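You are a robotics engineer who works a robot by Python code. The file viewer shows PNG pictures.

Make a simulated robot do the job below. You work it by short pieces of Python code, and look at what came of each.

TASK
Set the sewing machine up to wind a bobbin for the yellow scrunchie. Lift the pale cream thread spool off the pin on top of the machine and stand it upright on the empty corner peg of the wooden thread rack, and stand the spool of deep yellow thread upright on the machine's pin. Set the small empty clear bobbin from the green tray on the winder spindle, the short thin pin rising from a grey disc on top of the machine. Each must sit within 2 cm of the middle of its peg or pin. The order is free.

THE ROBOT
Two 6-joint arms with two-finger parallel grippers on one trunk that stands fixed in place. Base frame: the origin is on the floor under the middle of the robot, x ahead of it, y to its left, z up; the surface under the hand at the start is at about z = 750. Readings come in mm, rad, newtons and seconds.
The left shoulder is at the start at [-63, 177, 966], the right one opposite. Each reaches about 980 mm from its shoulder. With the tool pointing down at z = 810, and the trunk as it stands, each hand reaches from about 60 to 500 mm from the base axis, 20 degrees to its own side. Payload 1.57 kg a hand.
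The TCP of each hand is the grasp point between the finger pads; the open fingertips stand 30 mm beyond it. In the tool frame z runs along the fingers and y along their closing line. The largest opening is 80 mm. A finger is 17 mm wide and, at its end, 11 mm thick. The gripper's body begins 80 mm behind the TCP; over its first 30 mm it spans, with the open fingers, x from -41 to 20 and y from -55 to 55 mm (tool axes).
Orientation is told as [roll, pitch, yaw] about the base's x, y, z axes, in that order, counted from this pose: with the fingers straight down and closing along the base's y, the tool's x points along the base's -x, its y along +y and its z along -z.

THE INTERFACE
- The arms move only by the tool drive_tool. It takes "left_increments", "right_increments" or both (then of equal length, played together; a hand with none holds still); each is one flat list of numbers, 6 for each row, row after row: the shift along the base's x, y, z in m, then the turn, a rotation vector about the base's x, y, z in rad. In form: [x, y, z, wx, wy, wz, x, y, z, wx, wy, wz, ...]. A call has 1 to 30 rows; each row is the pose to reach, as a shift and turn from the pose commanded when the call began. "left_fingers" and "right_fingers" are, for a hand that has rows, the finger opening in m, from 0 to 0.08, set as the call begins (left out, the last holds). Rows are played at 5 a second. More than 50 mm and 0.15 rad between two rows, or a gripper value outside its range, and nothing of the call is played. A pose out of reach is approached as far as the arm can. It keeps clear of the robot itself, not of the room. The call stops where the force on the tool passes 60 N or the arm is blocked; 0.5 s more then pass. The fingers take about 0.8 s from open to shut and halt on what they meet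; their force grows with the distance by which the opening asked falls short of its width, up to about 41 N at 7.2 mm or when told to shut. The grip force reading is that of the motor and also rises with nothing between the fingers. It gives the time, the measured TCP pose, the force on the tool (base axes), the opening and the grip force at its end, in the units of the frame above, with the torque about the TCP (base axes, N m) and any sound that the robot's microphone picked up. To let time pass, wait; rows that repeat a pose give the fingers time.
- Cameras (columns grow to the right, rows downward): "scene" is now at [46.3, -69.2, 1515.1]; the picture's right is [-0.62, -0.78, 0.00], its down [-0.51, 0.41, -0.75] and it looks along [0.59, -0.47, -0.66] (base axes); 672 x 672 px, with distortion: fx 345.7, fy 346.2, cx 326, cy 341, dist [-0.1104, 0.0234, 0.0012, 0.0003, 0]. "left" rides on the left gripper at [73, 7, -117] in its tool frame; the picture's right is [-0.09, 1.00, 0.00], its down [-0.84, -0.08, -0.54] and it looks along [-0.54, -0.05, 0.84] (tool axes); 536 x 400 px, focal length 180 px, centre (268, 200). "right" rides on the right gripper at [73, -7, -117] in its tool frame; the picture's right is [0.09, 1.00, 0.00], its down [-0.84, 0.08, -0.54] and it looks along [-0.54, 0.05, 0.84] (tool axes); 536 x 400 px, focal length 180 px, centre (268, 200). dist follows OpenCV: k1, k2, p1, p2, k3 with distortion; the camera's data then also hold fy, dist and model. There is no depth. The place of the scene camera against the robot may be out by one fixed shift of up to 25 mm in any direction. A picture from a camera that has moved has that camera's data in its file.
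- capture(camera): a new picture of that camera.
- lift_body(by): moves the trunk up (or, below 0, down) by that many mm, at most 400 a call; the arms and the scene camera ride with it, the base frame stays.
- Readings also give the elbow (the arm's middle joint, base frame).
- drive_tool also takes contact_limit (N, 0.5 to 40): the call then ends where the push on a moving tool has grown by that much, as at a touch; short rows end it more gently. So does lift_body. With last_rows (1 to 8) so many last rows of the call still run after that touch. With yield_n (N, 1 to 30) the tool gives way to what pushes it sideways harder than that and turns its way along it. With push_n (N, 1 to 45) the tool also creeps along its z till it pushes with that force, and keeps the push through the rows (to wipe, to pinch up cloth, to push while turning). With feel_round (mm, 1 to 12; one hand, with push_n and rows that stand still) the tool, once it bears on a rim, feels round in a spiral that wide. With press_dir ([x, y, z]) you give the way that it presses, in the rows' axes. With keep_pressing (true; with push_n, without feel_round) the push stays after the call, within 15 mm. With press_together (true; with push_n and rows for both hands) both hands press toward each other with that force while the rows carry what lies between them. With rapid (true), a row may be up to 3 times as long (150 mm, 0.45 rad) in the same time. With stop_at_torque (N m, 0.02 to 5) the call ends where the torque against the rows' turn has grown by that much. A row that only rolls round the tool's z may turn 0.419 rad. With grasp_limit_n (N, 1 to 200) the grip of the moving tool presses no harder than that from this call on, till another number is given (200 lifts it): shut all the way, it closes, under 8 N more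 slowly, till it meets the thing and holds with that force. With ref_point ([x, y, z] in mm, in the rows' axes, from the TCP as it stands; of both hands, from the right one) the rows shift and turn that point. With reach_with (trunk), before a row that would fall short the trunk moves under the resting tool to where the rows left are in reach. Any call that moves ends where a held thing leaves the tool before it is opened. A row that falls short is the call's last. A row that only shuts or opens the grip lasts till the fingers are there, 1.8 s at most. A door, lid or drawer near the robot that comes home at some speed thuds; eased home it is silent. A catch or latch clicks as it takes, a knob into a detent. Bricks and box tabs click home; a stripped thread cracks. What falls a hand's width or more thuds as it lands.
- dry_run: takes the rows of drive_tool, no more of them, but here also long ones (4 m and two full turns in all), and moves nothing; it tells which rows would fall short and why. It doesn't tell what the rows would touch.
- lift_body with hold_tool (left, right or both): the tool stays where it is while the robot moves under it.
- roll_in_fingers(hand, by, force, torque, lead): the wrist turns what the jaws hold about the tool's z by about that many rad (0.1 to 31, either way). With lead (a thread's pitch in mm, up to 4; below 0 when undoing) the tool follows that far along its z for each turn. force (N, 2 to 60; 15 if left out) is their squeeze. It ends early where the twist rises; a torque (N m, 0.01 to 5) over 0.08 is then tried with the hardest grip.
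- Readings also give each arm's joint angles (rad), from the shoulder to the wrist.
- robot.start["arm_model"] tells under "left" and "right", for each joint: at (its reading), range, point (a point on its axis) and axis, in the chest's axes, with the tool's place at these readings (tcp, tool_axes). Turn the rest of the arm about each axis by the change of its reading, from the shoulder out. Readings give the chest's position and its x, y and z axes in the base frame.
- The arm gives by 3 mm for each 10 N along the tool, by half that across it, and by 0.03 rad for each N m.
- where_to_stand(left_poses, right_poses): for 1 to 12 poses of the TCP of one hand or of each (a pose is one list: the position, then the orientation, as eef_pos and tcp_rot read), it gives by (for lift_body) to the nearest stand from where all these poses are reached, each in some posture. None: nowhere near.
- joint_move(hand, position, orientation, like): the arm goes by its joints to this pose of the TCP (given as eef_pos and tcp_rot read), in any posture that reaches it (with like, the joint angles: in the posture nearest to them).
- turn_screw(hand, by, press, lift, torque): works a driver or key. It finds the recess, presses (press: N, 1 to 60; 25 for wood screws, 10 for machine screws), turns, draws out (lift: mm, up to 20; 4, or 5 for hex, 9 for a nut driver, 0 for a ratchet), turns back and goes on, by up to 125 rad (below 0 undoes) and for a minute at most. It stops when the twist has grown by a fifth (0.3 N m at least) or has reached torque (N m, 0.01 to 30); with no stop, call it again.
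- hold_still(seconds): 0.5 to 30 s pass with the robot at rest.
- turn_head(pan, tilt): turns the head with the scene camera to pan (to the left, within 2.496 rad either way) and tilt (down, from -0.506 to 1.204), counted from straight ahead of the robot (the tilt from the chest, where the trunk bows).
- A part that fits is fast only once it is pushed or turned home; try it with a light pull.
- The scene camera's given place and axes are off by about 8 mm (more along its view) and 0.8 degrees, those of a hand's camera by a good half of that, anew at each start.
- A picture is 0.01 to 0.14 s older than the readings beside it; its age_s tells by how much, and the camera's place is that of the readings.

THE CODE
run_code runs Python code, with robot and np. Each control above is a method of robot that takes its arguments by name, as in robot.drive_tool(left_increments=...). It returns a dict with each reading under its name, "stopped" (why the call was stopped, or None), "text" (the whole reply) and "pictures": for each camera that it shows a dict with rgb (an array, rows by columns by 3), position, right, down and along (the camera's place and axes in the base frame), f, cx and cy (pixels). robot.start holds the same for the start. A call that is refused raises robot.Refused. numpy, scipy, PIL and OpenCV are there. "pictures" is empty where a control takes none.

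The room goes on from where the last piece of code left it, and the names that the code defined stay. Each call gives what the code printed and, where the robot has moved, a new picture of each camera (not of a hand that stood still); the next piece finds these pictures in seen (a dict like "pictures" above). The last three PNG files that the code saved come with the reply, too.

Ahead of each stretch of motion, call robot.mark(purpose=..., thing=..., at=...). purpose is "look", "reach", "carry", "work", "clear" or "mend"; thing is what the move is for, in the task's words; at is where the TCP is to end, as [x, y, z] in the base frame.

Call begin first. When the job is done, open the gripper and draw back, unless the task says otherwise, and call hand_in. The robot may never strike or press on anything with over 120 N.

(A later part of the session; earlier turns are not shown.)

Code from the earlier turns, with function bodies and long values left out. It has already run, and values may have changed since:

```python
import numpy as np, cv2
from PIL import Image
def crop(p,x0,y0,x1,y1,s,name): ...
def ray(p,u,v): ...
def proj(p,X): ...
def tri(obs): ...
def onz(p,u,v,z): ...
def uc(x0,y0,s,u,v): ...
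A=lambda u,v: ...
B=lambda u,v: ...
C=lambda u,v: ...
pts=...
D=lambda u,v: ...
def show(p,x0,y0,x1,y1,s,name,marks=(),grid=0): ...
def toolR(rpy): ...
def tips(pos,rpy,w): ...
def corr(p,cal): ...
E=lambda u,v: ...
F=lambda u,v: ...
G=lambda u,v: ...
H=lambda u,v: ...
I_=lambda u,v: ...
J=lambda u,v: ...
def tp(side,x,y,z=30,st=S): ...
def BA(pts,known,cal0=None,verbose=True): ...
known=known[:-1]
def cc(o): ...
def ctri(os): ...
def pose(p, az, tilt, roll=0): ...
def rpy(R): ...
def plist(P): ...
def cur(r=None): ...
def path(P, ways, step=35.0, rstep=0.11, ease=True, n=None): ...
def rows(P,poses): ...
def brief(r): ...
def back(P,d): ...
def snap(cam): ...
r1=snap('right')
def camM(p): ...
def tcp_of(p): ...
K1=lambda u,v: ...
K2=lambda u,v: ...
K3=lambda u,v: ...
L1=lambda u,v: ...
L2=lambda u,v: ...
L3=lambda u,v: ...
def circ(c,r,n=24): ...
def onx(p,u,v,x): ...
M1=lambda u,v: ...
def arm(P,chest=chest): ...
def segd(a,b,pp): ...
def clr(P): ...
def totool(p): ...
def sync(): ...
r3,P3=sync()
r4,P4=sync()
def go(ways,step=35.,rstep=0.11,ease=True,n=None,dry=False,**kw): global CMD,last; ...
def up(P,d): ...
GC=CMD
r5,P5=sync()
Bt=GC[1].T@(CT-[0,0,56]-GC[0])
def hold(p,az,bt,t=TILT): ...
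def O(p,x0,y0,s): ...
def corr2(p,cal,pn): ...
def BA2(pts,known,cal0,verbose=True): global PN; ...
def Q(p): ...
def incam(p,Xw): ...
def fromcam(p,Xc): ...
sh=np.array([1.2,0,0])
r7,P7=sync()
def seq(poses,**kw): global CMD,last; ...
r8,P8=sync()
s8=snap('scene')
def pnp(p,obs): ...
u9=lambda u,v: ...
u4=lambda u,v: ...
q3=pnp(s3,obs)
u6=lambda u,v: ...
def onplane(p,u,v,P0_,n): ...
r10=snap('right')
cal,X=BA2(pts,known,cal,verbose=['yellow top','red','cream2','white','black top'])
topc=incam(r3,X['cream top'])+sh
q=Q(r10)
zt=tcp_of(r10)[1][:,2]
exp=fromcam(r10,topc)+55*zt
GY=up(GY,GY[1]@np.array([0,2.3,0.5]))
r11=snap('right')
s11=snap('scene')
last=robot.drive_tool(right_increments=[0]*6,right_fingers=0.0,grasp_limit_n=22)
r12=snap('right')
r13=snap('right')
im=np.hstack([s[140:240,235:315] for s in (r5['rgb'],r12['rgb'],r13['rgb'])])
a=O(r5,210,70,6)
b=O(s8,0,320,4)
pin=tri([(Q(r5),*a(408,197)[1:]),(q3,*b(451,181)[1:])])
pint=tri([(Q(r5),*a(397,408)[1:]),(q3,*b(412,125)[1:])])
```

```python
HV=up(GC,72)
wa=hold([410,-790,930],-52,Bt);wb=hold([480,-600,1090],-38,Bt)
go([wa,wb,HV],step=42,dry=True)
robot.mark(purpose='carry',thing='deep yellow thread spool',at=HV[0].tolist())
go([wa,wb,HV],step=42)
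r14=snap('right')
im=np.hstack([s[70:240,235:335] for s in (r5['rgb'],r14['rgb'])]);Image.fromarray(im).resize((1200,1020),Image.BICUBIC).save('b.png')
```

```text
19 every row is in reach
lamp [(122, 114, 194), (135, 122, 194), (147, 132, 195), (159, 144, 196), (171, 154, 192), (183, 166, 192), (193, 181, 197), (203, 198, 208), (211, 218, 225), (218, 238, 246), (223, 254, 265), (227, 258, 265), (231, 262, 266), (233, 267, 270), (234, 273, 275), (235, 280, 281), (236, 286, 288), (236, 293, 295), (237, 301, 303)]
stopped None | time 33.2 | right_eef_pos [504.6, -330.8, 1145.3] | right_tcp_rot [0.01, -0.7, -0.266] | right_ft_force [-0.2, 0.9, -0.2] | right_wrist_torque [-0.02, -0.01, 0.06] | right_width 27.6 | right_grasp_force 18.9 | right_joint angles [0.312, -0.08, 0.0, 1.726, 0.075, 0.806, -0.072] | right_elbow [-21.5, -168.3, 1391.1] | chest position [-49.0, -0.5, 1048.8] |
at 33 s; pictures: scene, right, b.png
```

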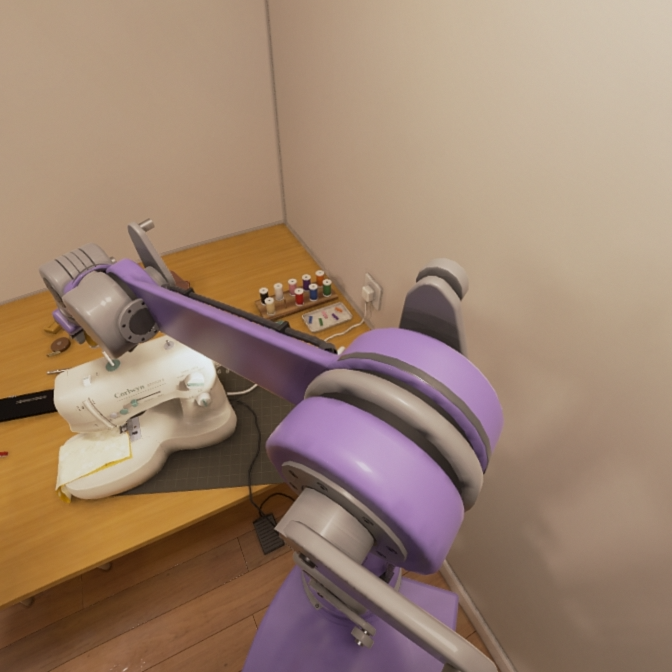

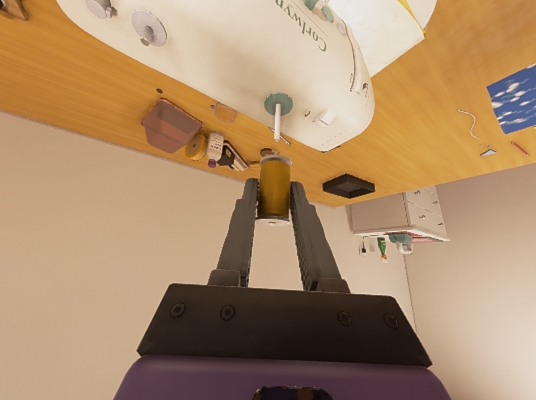

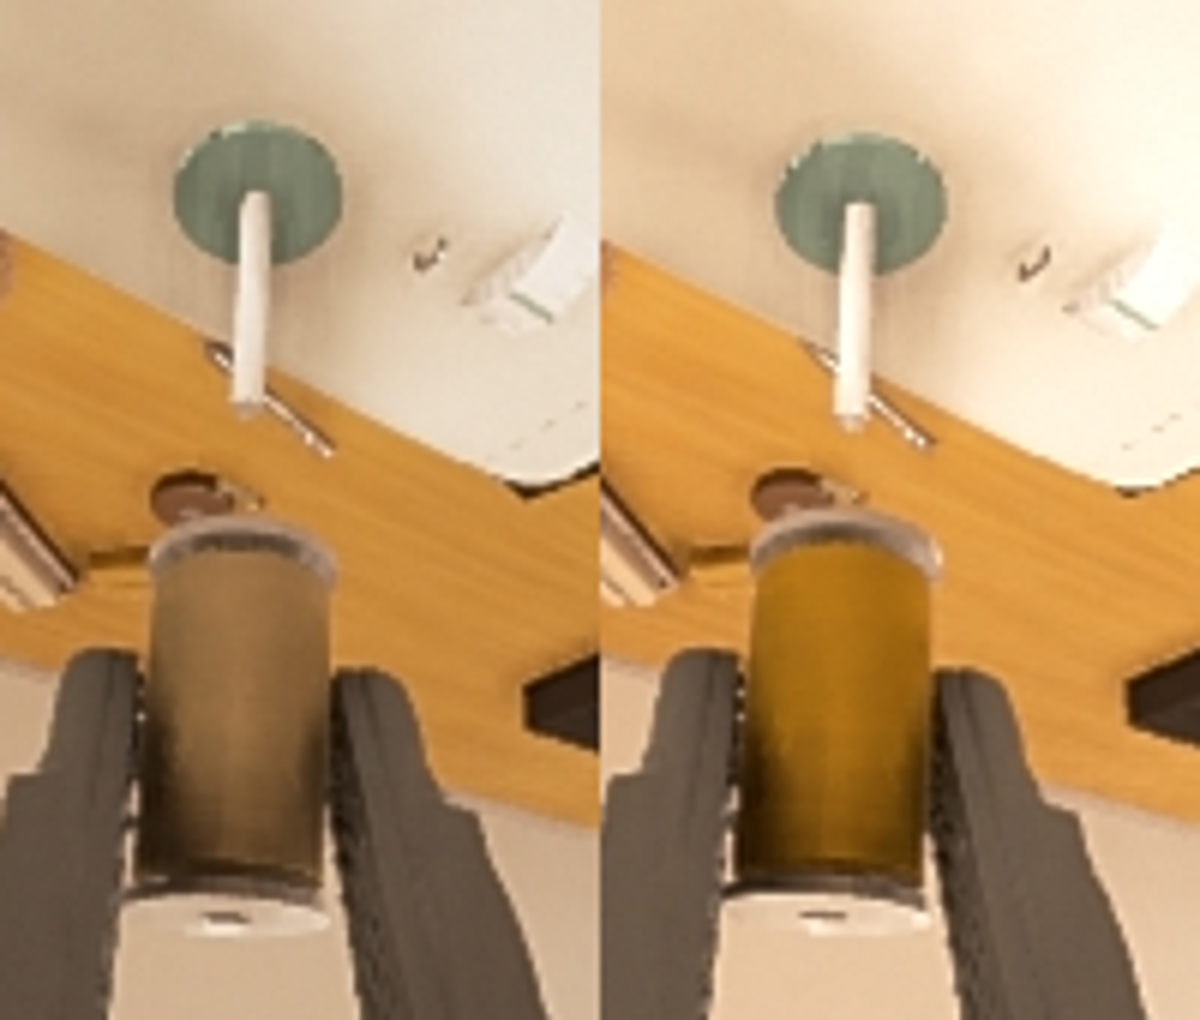

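```python
def refine(pa,uva,pb,guess,Xw=None,n=None,w=7):
    # subpixel match of a patch, warped by a local plane through Xw
    ga=cv2.cvtColor(pa['rgb'],cv2.COLOR_RGB2GRAY).astype(np.float32);gb=cv2.cvtColor(pb['rgb'],cv2.COLOR_RGB2GRAY).astype(np.float32)
    qa,qb=Q(pa),Q(pb);n=np.array([0,0,1.]) if n is None else n
    f=lambda uv:proj(qa,onplane(qb,uv[0],uv[1],Xw,n))
    g=np.array(guess,float);Jm=np.array([(f(g+[1,0])-f(g-[1,0]))/2,(f(g+[0,1])-f(g-[0,1]))/2]).T
    s=5;yy,xx=np.mgrid[-w*s:w*s+1,-w*s:w*s+1]/s
    T=cv2.remap(ga,(uva[0]+Jm[0,0]*xx+Jm[0,1]*yy).astype(np.float32),(uva[1]+Jm[1,0]*xx+Jm[1,1]*yy).astype(np.float32),cv2.INTER_CUBIC,borderMode=cv2.BORDER_REPLICATE)
    W=w+5;yy,xx=np.mgrid[-W*s:W*s+1,-W*s:W*s+1]/s
    Im=cv2.remap(gb,(g[0]+xx).astype(np.float32),(g[1]+yy).astype(np.float32),cv2.INTER_CUBIC,borderMode=cv2.BORDER_REPLICATE)
    m=cv2.matchTemplate(Im,T,cv2.TM_CCOEFF_NORMED);_,mx,_,loc=cv2.minMaxLoc(m)
    return g+np.array(loc)/s-5,mx
pts['eyelet']=[K1(762,392),O(r3,210,140,8)(768,262),O(r5,210,70,6)(574,262)]
pts['pin base']=[O(r5,210,70,6)(408,197)]
Xe=ctri(pts['eyelet'])[0];X['eyelet']=Xe;X['pin base']=np.array([519.5,-335,1032]);print(Xe)
def track(name,pics,src=None,thr=.8,n=None,w=7):
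    so=src or [o for o in pts[name] if o[0]['cam']=='right'][-1]
    for p in pics:
        if any(o[0] is p for o in pts[name]): continue
        g=proj(Q(p),X[name])
        if not(6<g[0]<530 and 6<g[1]<394): continue
        uv,mx=refine(so[0],so[1:],p,g,X[name],n,w)
        print(name,uv.round(1),(uv-g).round(1),round(mx,2))
        if mx>thr: pts[name].append((p,*uv))
for nme in('spindle base','spindle top','eyelet','pin base'): track(nme,[r14],w=10 if 'base' in nme else 5)
for nme in('redbit','blue c','cloth c'): track(nme,[r3,r5,r14],src=[o for o in pts[nme] if o[0] is r1][0],w=5)
track('slider',[r3,r5,r14],src=[o for o in pts['slider'] if o[0] is r1][0],n=np.array([-.7,.7,0]))
cal,X=BA2(pts,known,cal,verbose=['cream top','spindle base','spindle top','eyelet','pin base','slider','redbit','blue c'])
topc=incam(r3,X['cream top'])+sh;botc=incam(r3,X['cream top']-[0,0,54])+sh*.7
print('r5',fromcam(r5,topc),fromcam(r5,botc));print('r14',fromcam(r14,topc),fromcam(r14,botc))
```

```text
[ 533.8 -306.8 1034.6]
spindle base [148.8  27.8] [-1.  -0.4] 0.98
spindle top [144.3  41.9] [-1.2 -0.4] 0.96
eyelet [305.9 114.8] [0.  0.4] 0.91
pin base [278.2 104.1] [-0.2 -1. ] 0.97
redbit [373.1 139.4] [ 4.8 -0.6] 0.68
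redbit [368.8 126.7] [5. 5.] 0.2
redbit [359.4 116.8] [-5.  -4.4] 0.12
blue c [496.7 110.7] [-1.8  1.4] 0.99
blue c [484.6  87.6] [0.2 0.6] 0.99
blue c [485.6  86.8] [0.  0.4] 0.99
slider [314.1  47.5] [0.6 0.4] 0.92
[[ -7.3  25.    4.7   8.   -0.9   1.3]
 [ -3.   -6.1  -1.8   2.1 -12.8  -0.4]
 [ -1.6  -1.4   9.4  -6.2   0.5  -2.9]]
cream top [ 519.6 -335.  1086. ] [0.2, 0.2, 0.1, 0.1, 0.1]
spindle base [ 437.9 -417.4 1031.1] [0.3, 0.0, 0.1, 0.2, 0.1, 0.0, 0.1]
redbit [ 899.5 -122.5  751. ] [0.2, 0.2, 0.1, 0.2]
blue c [819.5 136.8 745. ] [0.5, 0.3, 0.1, 0.1, 0.0, 0.0]
slider [ 471.9 -300.9  963.4] [0.3, 0.1, 0.6, 0.2, 0.1]
spindle top [ 438.7 -417.8 1044.4] [0.2, 0.5, 0.0, 0.1]
eyelet [ 535.4 -307.  1033.7] [0.1, 0.1, 0.0, 0.1]
pin base [ 519.  -335.2 1031.3] [0.0, 0.0]
r5 [ 517.54569011 -334.10123249 1158.44681257] [ 517.33676726 -333.98708624 1104.46997526]
r14 [ 516.1329484  -334.69834776 1156.60827914] [ 516.2936572  -334.57348913 1102.63130046]
at 33 s; pictures: none, as the robot has not moved
```

```python
H2=up(HV,[2.0,-0.5,-16])
robot.mark(purpose='carry',thing='deep yellow thread spool',at=up(GC,0)[0].tolist())
go([H2],n=3)
r15=snap('right')
for nme in('spindle base','spindle top','eyelet','pin base','blue c'): track(nme,[r15],w=10 if 'base' in nme else 5)
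track('slider',[r15],src=[o for o in pts['slider'] if o[0] is r1][0],n=np.array([-.7,.7,0]))
cal,X=BA2(pts,known,cal,verbose=['cream top','spindle base','spindle top','eyelet','pin base'])
topc=incam(r3,X['cream top'])+sh;botc=incam(r3,X['cream top']-[0,0,54])+sh*.7
T,Bq=fromcam(r15,topc),fromcam(r15,botc);print('r15',T,Bq)
show(Q(r15),235,85,315,235,7,'a.png',circ(T,14.75)+circ(Bq,14.75)+circ(X['pin base'],15.5)+circ(X['pin base']+[0,0,45],2.5,8))
```

```text
stopped None | time 34.1 | right_eef_pos [508.4, -332.1, 1131.6] | right_tcp_rot [0.008, -0.697, -0.269] | right_ft_force [0.0, -0.2, 0.0] | right_wrist_torque [0.01, 0.0, 0.01] | right_width 27.6 | right_grasp_force 19.9 | right_joint angles [0.312, -0.061, 0.0, 1.773, 0.075, 0.808, -0.072] | right_elbow [-16.0, -168.2, 1388.4] | chest position [-49.1, -0.3, 1048.8] | 
spindle base [141.6  36.8] [-1.2 -2.4] 0.98
spindle top [136.7  52. ] [-1.4 -2.2] 0.98
eyelet [307.1 123.9] [ 0.6 -0.8] 0.87
pin base [278.4 113.4] [ 0.4 -0.8] 0.97
blue c [488.4  90.5] [ 0.2 -0.2] 0.99
[[ -7.2  25.    4.6   7.9  -1.    1.1]
 [ -3.1  -6.1  -1.7   2.2 -12.4  -0.6]
 [ -1.7  -1.4   9.4  -6.2   0.7  -3. ]]
cream top [ 519.6 -334.9 1086.1] [0.2, 0.2, 0.1, 0.1, 0.1]
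spindle base [ 437.8 -417.3 1031.1] [0.3, 0.1, 0.1, 0.2, 0.1, 0.0, 0.1, 0.0]
spindle top [ 438.6 -417.7 1044.4] [0.2, 0.5, 0.0, 0.1, 0.1]
eyelet [ 535.2 -306.9 1033.8] [0.1, 0.2, 0.0, 0.1, 0.1]
pin base [ 517.7 -334.8 1032.5] [0.1, 0.0, 0.1]
r15 [ 518.78422732 -335.77789384 1142.15671546] [ 518.89886928 -335.6162441  1088.17977262]
at 34 s; pictures: scene, right, a.png
```

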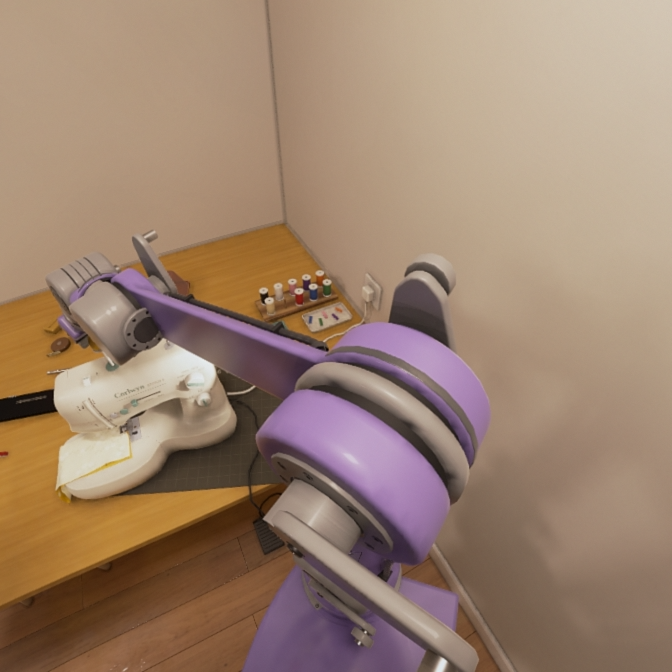

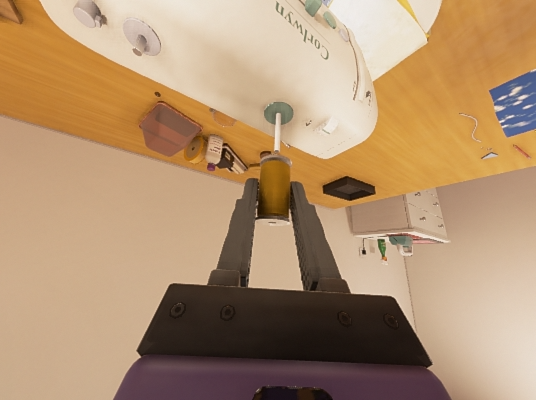

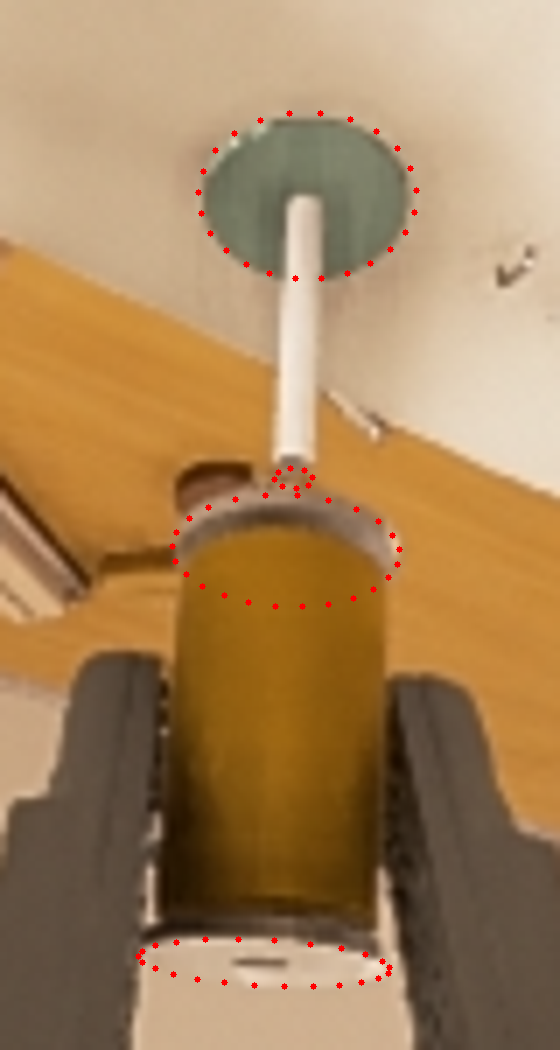

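```python
H3=up(H2,[0.3,0.4,0])
dz=[4,7,9,11,13,15,18,22,27,32,37,42,47,51,53.5,55,56.5,58,59]
seq([up(H3,-d) for d in dz],contact_limit=3)
print(H3[0][2]-cur()[0][2])
r16=snap('right')
im=np.hstack([s[130:240,235:335] for s in (r4['rgb'],r16['rgb'])]);Image.fromarray(im).resize((1200,660),Image.BICUBIC).save('b.png')
```

```text
stopped stopped in row 19 (right hand): the force on the tool changed by as much as was asked; the commanded pose now lies on the row's line, as far along as the tool got | time 38.3 | right_eef_pos [508.0, -331.8, 1076.3] | right_tcp_rot [0.008, -0.697, -0.269] | right_ft_force [-1.0, 0.6, 0.1] | right_wrist_torque [0.0, -0.01, 0.01] | right_width 27.6 | right_grasp_force 19.1 | right_joint angles [0.307, 0.002, 0.0, 1.958, 0.07, 0.806, -0.066] | right_elbow [4.5, -180.8, 1389.8] | chest position [-49.2, -0.3, 1048.7] | 
time: 38.3
55.40000000000009
at 38 s; pictures: scene, right, b.png
```

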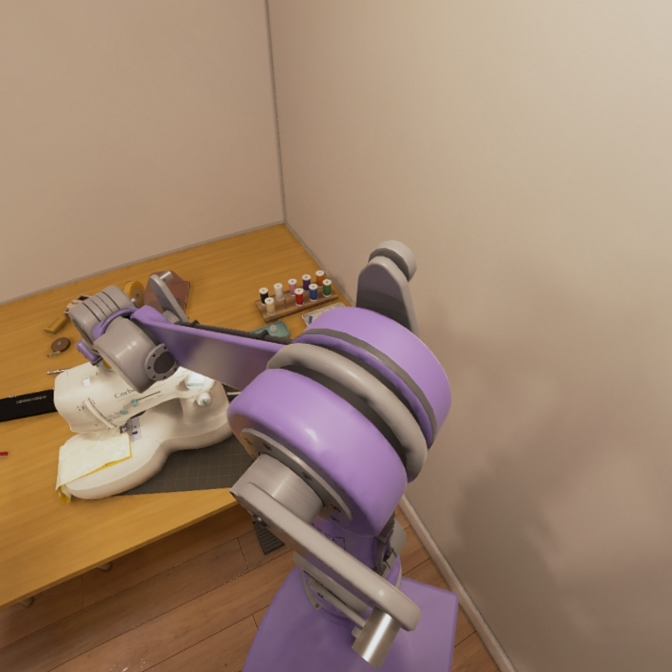

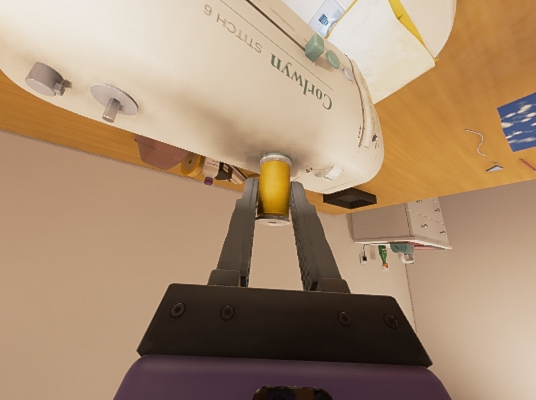

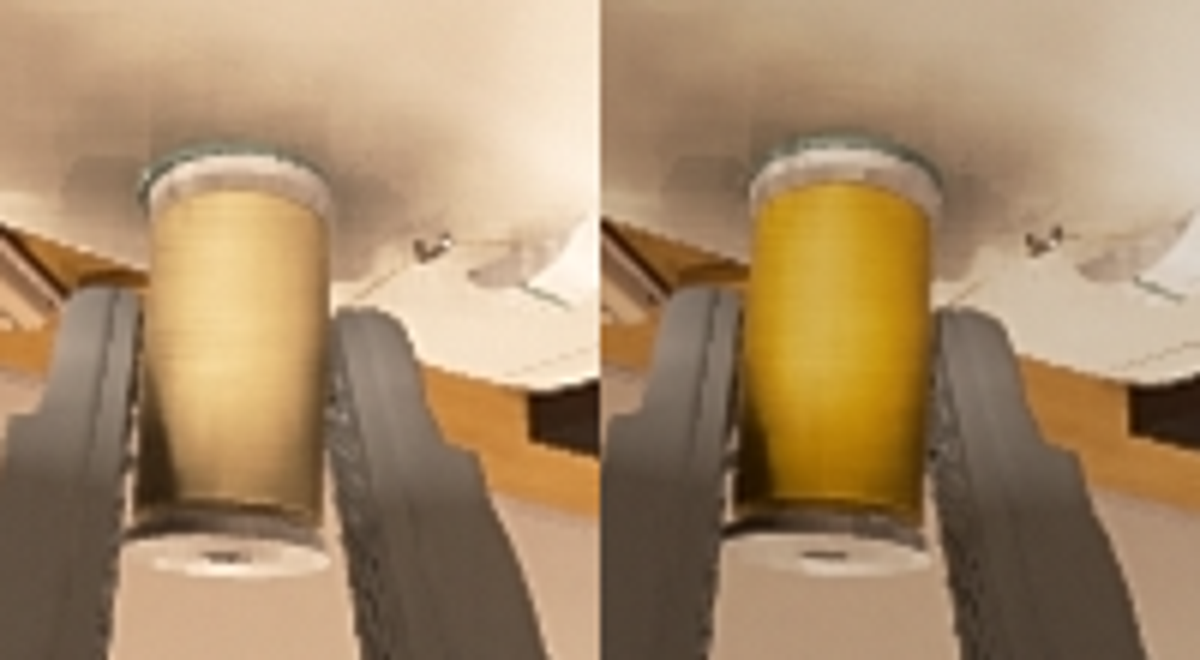

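```python
CMD=(np.array([H3[0][0],H3[0][1],1076.0]),H3[1]);PLACE_Y=CMD
a=O(r8,170,60,6);BB=X['bobbin'];print(BB,X['bob bot'])
def loc(p,h,c): 
    f=np.array([np.cos(np.radians(h)),np.sin(np.radians(h)),0]);l=np.array([-f[1],f[0],0]);d=p-c;return np.round([d@f,d@l,p[2]],1)
for nm,uv,z in [('far rim',(480,417),760),('far rim',(1070,380),760),('far floor',(470,322),749),('far floor',(1070,268),749),('side rim',(200,20),760),('side rim',(370,350),760),('side floor',(330,50),748.5),('side floor',(460,290),748.5),('bob l',(629,275),760),('bob r',(853,265),760)]:
    print(nm,loc(onz(Q(r8),*a(*uv)[1:],z),-46,BB))
b=O(r3,15,50,8)
stop=tri([(Q(r3),*b(208,305)[1:]),(Q(r1),*K2(243,330)[1:])]);print('stop top',stop)
SP=X['spindle base'];print(loc(stop[0],44,SP))
for nm,uv,z in [('tab',(350,340),stop[0][2]-1),('tab',(378,362),stop[0][2]-1),('stop edge',(90,245),stop[0][2]),('disc',(600,320),SP[2]),('disc',(980,485),SP[2]),('sp l',(695,542),1044.4),('sp r',(785,575),1044.4)]: print(nm,loc(onz(Q(r3),*b(*uv)[1:],z),44,SP))
for t in(15,20,25):print(t,clr(back(pose([387,-758,749],-48,t),30)))
```

```text
[ 387.21914025 -757.87294892  761.05616209] [ 387.57082464 -758.00916473  749.37731261]
far rim [ 18.6 -30.8 760. ]
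far rim [ 18.   34.3 760. ]
far floor [ 15.5 -32.2 749. ]
far floor [ 14.  34. 749.]
side rim [-28.1 -41.1 760. ]
side rim [  7. -40. 760.]
side floor [-16.8 -36.6 748.5]
side floor [ 11.2 -32.2 748.5]
bob l [-4.00e-01 -1.08e+01  7.60e+02]
bob r [5.00e-01 1.06e+01 7.60e+02]
stop top (array([ 419.3, -436.9, 1039.5]), [0.4, 0.4])
[ -26.9   -1.3 1039.5]
tab [ -20.9   -1.5 1038.5]
tab [ -19.9   -2.9 1038.5]
stop edge [-3.1200e+01 -1.0000e-01  1.0395e+03]
disc [-1.0400e+01  3.0000e-01  1.0311e+03]
disc [  11.6   -1.1 1031.1]
sp l [-2.1000e+00 -1.0000e+00  1.0444e+03]
sp r [   3.    -1.1 1044.4]
15 {'el': array([ 161., -424., 1202.]), 'up': 82, 'fore': 87, 'wrist': 219, 'w': array([ 344., -710.,  990.])}
20 {'el': array([ 158., -420., 1212.]), 'up': 90, 'fore': 84, 'wrist': 200, 'w': array([ 330., -694.,  984.])}
25 {'el': array([ 155., -417., 1218.]), 'up': 95, 'fore': 79, 'wrist': 183, 'w': array([ 316., -679.,  976.])}
at 38 s; pictures: none, as the robot has not moved
```

```python
robot.mark(purpose='clear',thing='deep yellow thread spool',at=back(PLACE_Y,60)[0].tolist())
last=robot.drive_tool(right_increments=[0]*6,right_fingers=0.040);brief(last)
go([back(PLACE_Y,60)],step=22)
r17=snap('right')
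TB=20;Bb=np.array([5.5,0,30.])
GB=hold([387.4,-757.9,749.8],-46,Bb,TB)
wa=pose([440,-560,1110],-32,32);wb=up(GB,[0,8,120]);preB=up(GB,45)
go([wa,wb,preB],step=42,dry=True)
robot.mark(purpose='reach',thing='small empty clear bobbin',at=GB[0].tolist())
go([wa,wb,preB],step=42,right_fingers=0.033)
r18=snap('right');s18=snap('scene')
show(Q(r18),200,90,350,220,8,'a.png',circ(X['bobbin'],10.5)+circ(X['bob bot'],10.5));show(r17,220,110,330,220,7,'b.png')
```

```text
stopped None | time 39.1 | right_eef_pos [507.8, -331.3, 1076.2] | right_tcp_rot [0.008, -0.697, -0.269] | right_ft_force [0.1, 0.4, -0.8] | right_wrist_torque [0.0, 0.0, 0.02] | right_width 39.6 | right_grasp_force 0.0 | right_joint angles [0.307, 0.002, 0.0, 1.958, 0.07, 0.808, -0.065] | right_elbow [4.5, -180.8, 1389.8] | chest position [-49.1, -0.3, 1048.8] | 
stopped None | time 40.4 | right_eef_pos [470.9, -319.5, 1120.9] | right_tcp_rot [0.008, -0.697, -0.269] | right_ft_force [-0.4, 0.5, 0.3] | right_wrist_torque [0.03, -0.01, 0.01] | right_width 39.6 | right_grasp_force 0.2 | right_joint angles [0.311, -0.166, 0.0, 1.801, 0.073, 0.808, -0.07] | right_elbow [-51.5, -159.2, 1388.3] | chest position [-49.1, -0.3, 1048.8] | 
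18 every row is in reach
lamp [(238, 267, 267), (238, 260, 260), (237, 254, 254), (236, 249, 249), (234, 245, 246), (232, 244, 245), (228, 243, 247), (222, 235, 239), (215, 215, 219), (206, 195, 203), (195, 179, 193), (183, 165, 190), (170, 153, 194), (156, 143, 202), (141, 134, 212), (130, 122, 210), (120, 111, 207), (109, 101, 207)]
stopped None | time 44.5 | right_eef_pos [384.3, -755.2, 822.9] | right_tcp_rot [0.003, -0.352, -0.81] | right_ft_force [0.7, 0.6, 0.2] | right_wrist_torque [0.0, 0.02, -0.01] | right_width 32.7 | right_grasp_force 0.0 | right_joint angles [0.981, 0.948, 0.0, 2.229, 0.126, 1.185, -0.187] | right_elbow [147.6, -409.2, 1237.0] | chest position [-49.0, -0.4, 1048.8] |
at 44 s; pictures: scene, right, a.png, b.png
```

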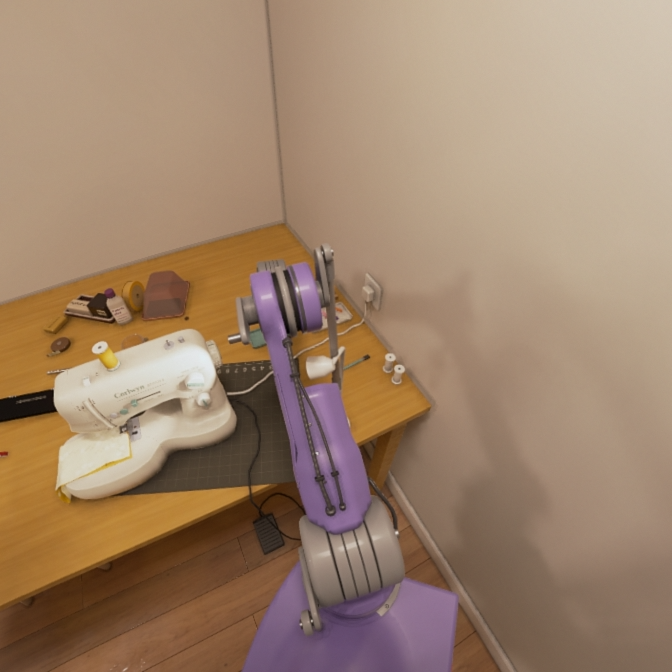

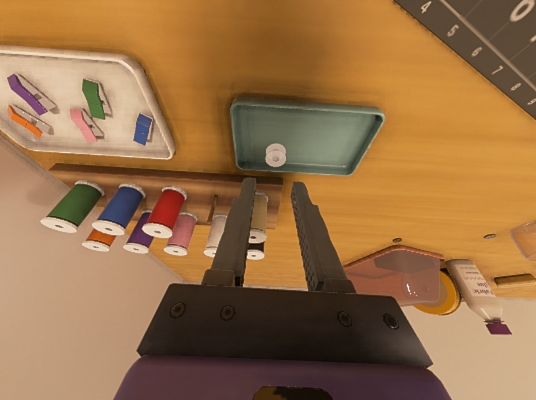

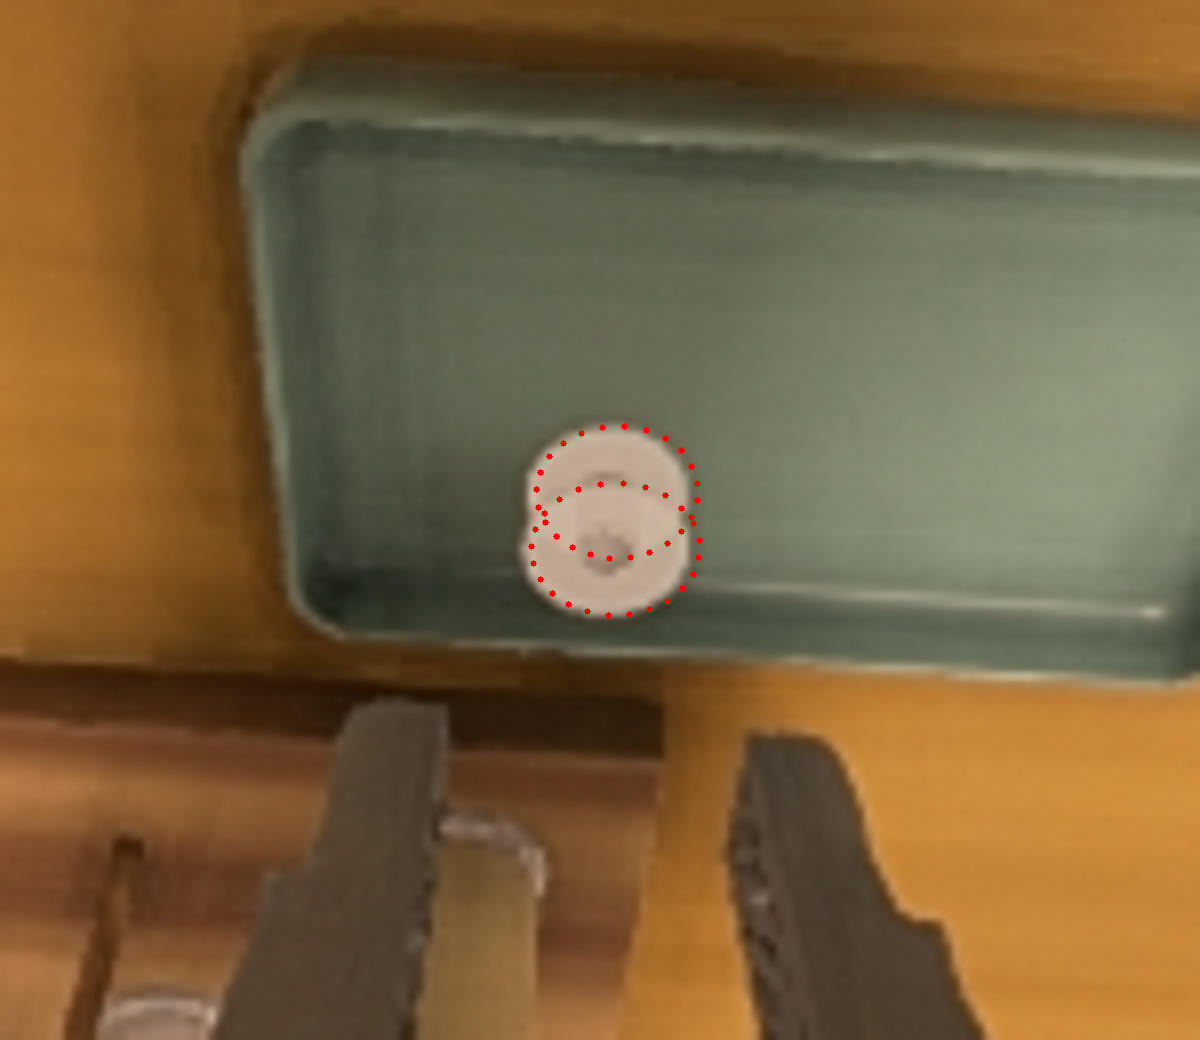

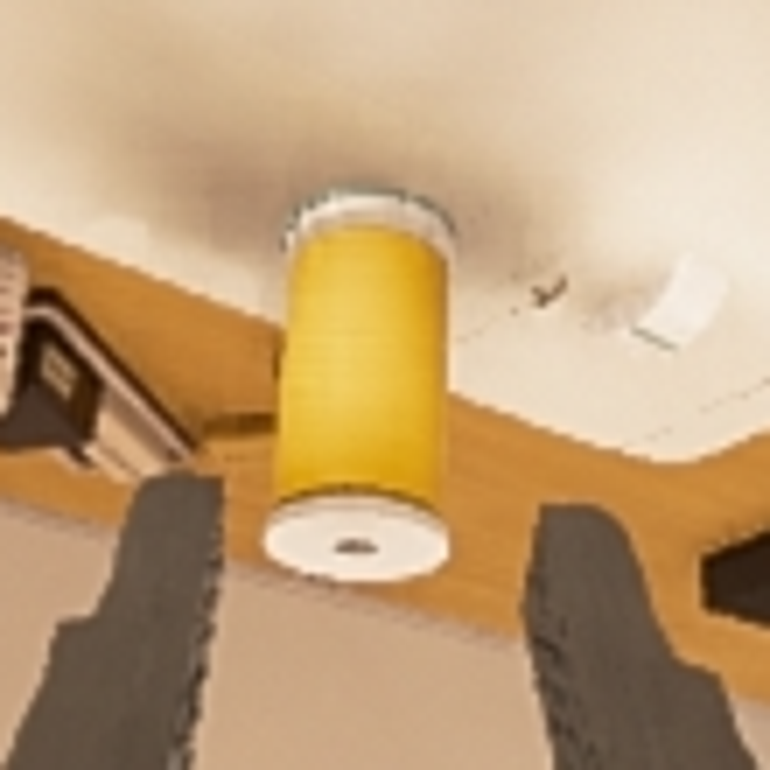

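```python
a=O(r18,200,90,8)
pts['bobbin'].append(a(605,551));pts['bob bot'].append(a(608,493));pts['rack n'].append(a(663,760))
track('red',[r18],w=5)
cal,X=BA2(pts,known,cal,verbose=['bobbin','bob bot','rack n','red'])
def tool_of(p):
    q=Q(p);c0=corr(p,cal);P,R=tcp_of(p);D=camM(q)@camM(c0).T
    return q['position']+D@(P-c0['position']),D@R
P,R=tool_of(r18);print(P,rpy(R),CMD[0])
print('grip pt',P+R@Bb, [(proj(Q(r18),P+R@np.array([7.2,s*16.4,30]))-[200,90])*8+3.5 for s in(-1,1)])
```

```text
red [157.5 231.5] [ 0.4 -0.6] 0.96
[[ -7.3  25.    4.6   8.   -0.9   1.3]
 [ -3.1  -6.3  -1.7   1.5 -12.4  -0.5]
 [ -1.6  -1.4   9.4  -6.4   0.6  -2.9]]
red [ 346.1 -892.7  816.3] [0.2, 0.2, 0.1, 0.1, 0.1, 0.2]
bobbin [ 387.3 -758.3  760.6] [0.4, 0.1, 0.5, 0.2, 0.2, 0.2, 0.2]
rack n [ 424.5 -778.8  758.4] [0.6, 0.1, 0.4, 0.1, 0.1]
bob bot [ 387.7 -758.5  748.8] [0.1, 0.1, 0.1]
[ 382.13824081 -754.45625831  823.85076532] [ 0.00473952 -0.35502155 -0.81503809] [ 383.86259473 -754.23690961  824.87188941]
grip pt [ 385.85690964 -758.19485618  793.81005315] [array([449.88662005, 712.43330041]), array([743.95896792, 737.18245891])]
at 44 s; pictures: none, as the robot has not moved
```

```python
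H4=up(CMD,[1.5,-0.2,0])
dz=[5,10,15,20,25,30,35,38.5,41,42.5,43.5,44.3,45.1,45.9,46.7]
seq([up(H4,-d) for d in dz],contact_limit=2)
print(H4[0][2]-cur()[0][2])
r19=snap('right');show(r19,215,130,335,230,10,'a.png')
```

```text
stopped stopped in row 9 (right hand): the force on the tool changed by as much as was asked; the commanded pose now lies on the row's line, as far along as the tool got | time 46.8 | right_eef_pos [385.1, -754.1, 789.6] | right_tcp_rot [0.004, -0.355, -0.811] | right_ft_force [0.3, 0.3, 0.0] | right_wrist_torque [-0.02, -0.02, -0.05] | right_width 32.7 | right_grasp_force 0.0 | right_joint angles [0.977, 1.016, 0.0, 2.285, 0.124, 1.185, -0.183] | right_elbow [156.7, -418.0, 1215.9] | chest position [-49.2, -0.2, 1048.7] | 
time: 46.8
35.2718894118683
at 47 s; pictures: scene, right, a.png
```

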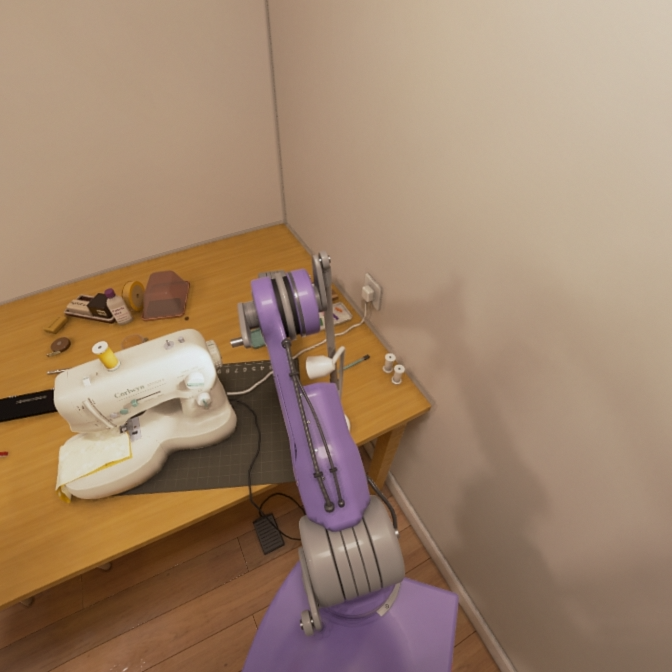

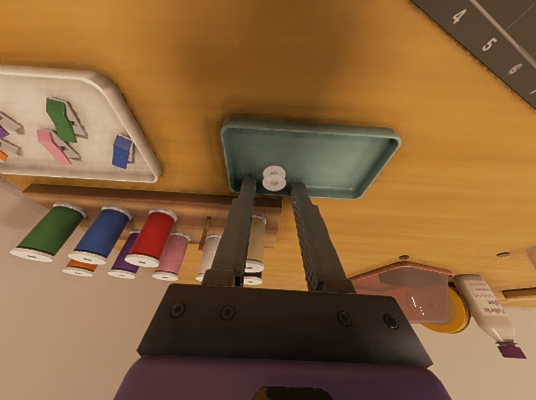

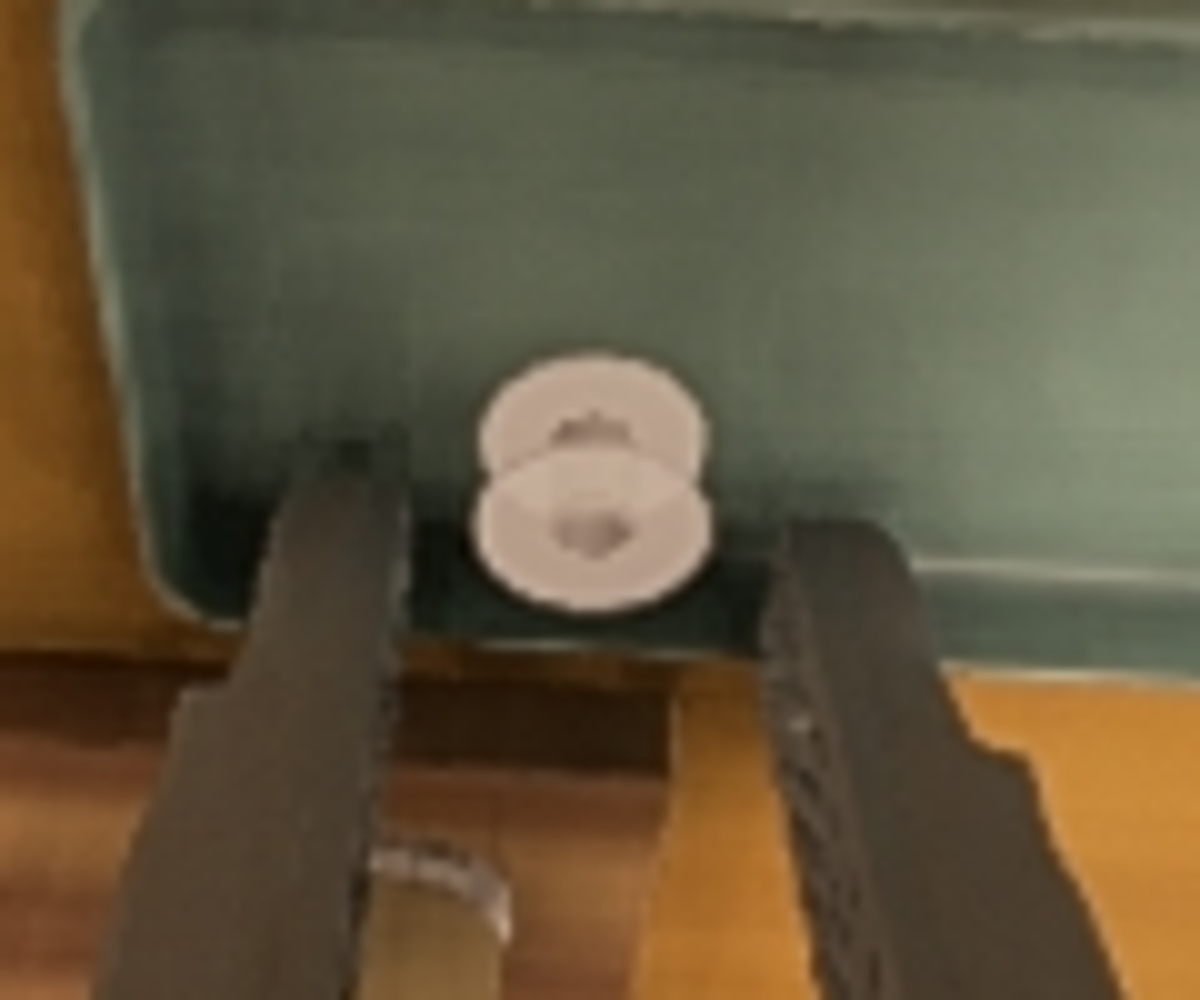

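```python
a=O(r19,215,130,10)
pts['bobbin'].append(a(592,532));pts['bob bot'].append(a(594,438));pts['rack n'].append(a(670,772))
track('red',[r19],w=5)
cal,X=BA2(pts,known,cal,verbose=['bobbin','bob bot','rack n','red'])
P,R=tool_of(r19);print(P,rpy(R));BB=X['bob bot']
for x in(8.5,5.5,-8.5):
    print(x,[loc(P+R@np.array([x,y,30]),-46,BB) for y in(-27,-16,16,27)])
b=O(r18,200,90,8);c=O(r8,170,60,6);d=O(r7,225,0,10)
for z in(758,760,762,764):
    print(z,[loc(onz(Q(o[0]),*o[1:],z),-46,BB)[:2] for o in(a(600,650),b(600,650),c(760,402),d(710,545))])
```

```text
red [142.3 262. ] [0.8 0.8] 0.94
[[ -7.1  25.    4.6   7.9  -1.2   1.2]
 [ -3.1  -6.3  -1.8   1.6 -12.   -0.4]
 [ -1.7  -1.4   9.4  -6.4   0.8  -3. ]]
red [ 346.1 -892.1  816.7] [0.2, 0.2, 0.1, 0.1, 0.2, 0.2, 0.1]
bobbin [ 387.3 -758.   760.7] [0.3, 0.1, 0.5, 0.3, 0.2, 0.2, 0.3, 0.2]
rack n [ 424.7 -778.8  758.1] [0.6, 0.1, 0.4, 0.2, 0.1, 0.3]
bob bot [ 387.8 -758.4  748.6] [0.1, 0.1, 0.1, 0.1]
[ 383.11086637 -753.41031393  790.82280492] [ 0.00472128 -0.35380647 -0.81397514]
8.5 [array([ -4.7, -26.8, 759.6]), array([ -4.6, -15.8, 759.7]), array([ -4.3,  16.2, 759.8]), array([ -4.1,  27.2, 759.9])]
5.5 [array([ -1.8, -26.9, 760.7]), array([ -1.7, -15.9, 760.7]), array([ -1.4,  16.1, 760.8]), array([ -1.3,  27.1, 760.9])]
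-8.5 [array([ 11.3, -27. , 765.5]), array([ 11.4, -16. , 765.6]), array([ 11.7,  16. , 765.7]), array([ 11.8,  27. , 765.7])]
758 [array([19.8,  2.7]), array([19.1,  0.8]), array([20.1,  1.6]), array([19.1, -0.4])]
760 [array([17.3,  2.4]), array([17.2,  0.7]), array([17.6,  1.6]), array([17.8, -0.2])]
762 [array([14.8,  2.2]), array([15.4,  0.6]), array([15.3,  1.6]), array([16.4, -0.2])]
764 [array([12.3,  2. ]), array([13.4,  0.4]), array([12.8,  1.7]), array([15.1, -0.1])]
at 47 s; pictures: none, as the robot has not moved
```

```python
CMD=(np.array([H4[0][0],H4[0][1],790.0]),H4[1]);H5=up(CMD,[0.5,-0.6,0])
dz=[2,4,6,7.5,8.7,9.7,10.5,11.2,11.9,12.6]
seq([up(H5,-d) for d in dz],contact_limit=3.5)
print(H5[0][2]-cur()[0][2])
r20=snap('right');show(r20,215,130,335,230,10,'a.png')
```

```text
stopped stopped in row 3 (right hand): the force on the tool changed by as much as was asked; the commanded pose now lies on the row's line, as far along as the tool got | time 47.8 | right_eef_pos [385.1, -754.1, 789.6] | right_tcp_rot [0.003, -0.352, -0.809] | right_ft_force [0.8, 0.0, 0.6] | right_wrist_torque [-0.01, -0.02, -0.03] | right_width 32.7 | right_grasp_force 0.0 | right_joint angles [0.977, 1.016, 0.0, 2.285, 0.124, 1.185, -0.183] | right_elbow [156.7, -418.0, 1215.9] | chest position [-49.2, -0.2, 1048.7] | 
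time: 47.8
0.39999999999997726
at 48 s; pictures: scene, a.png
```

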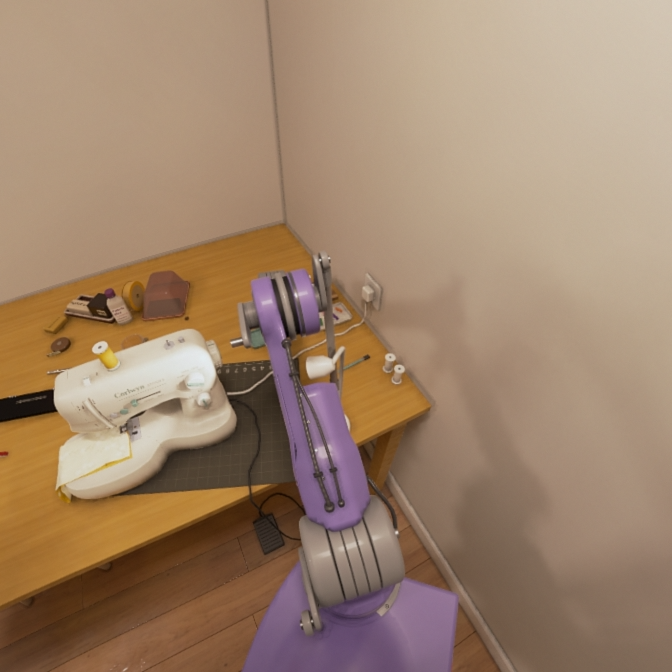

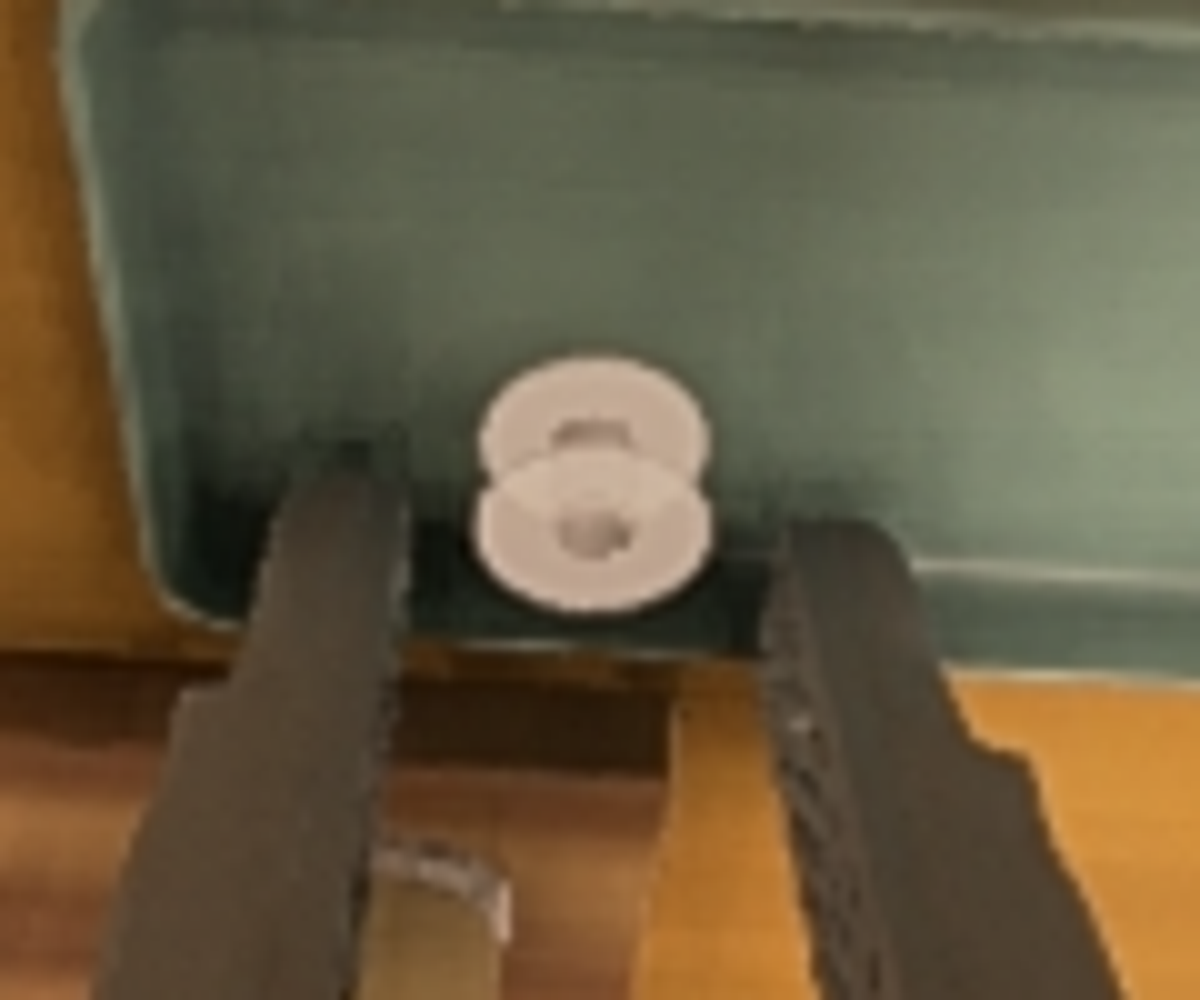

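```python
print(last['text'])
l20=snap('left');show(l20,20,100,120,180,11,'a.png')
p=dict(r20);p['rgb']=(255*(r20['rgb']/255.)**0.55).astype(np.uint8);show(p,220,160,320,215,13,'b.png')
show(r11,310,0,536,140,5,'c.png')
```

```text
time: 47.8
left_eef_pos: [349.0, -25.1, 1345.3]
left_tcp_rot: [0.001, -0.001, 0.0]
left_ft_force: [0.5, -0.6, 0.3]
left_wrist_torque: [0.0, 0.0, 0.03]
left_width: 79.9
left_grasp_force: 0.1
left_joint angles: [-0.55, 0.129, 0.0, 0.878, -0.038, 1.51, 0.552]
left_elbow: [39.1, 153.4, 1385.7]
right_eef_pos: [385.1, -754.1, 789.6]
right_tcp_rot: [0.003, -0.352, -0.809]
right_ft_force: [0.8, 0.0, 0.6]
right_wrist_torque: [-0.01, -0.02, -0.03]
right_width: 32.7
right_grasp_force: 0.0
right_joint angles: [0.977, 1.016, 0.0, 2.285, 0.124, 1.185, -0.183]
right_elbow: [156.7, -418.0, 1215.9]
right joints allow a turn about the tool's z of: [3.142, -2.793]
trunk travel left (down, up): [-327.0, 1.0]
chest position: [-49.2, -0.2, 1048.7]
chest axes: [[0.9976, 0.0, -0.0693], [0.0, 1.0, -0.0001], [0.0693, 0.0001, 0.9976]]
head pan, tilt: [-1.25, 0.852]
stopped in row 3 (right hand): the force on the tool changed by as much as was asked; the commanded pose now lies on the row's line, as far along as the tool got
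at 48 s; pictures: a.png, b.png, c.png
```

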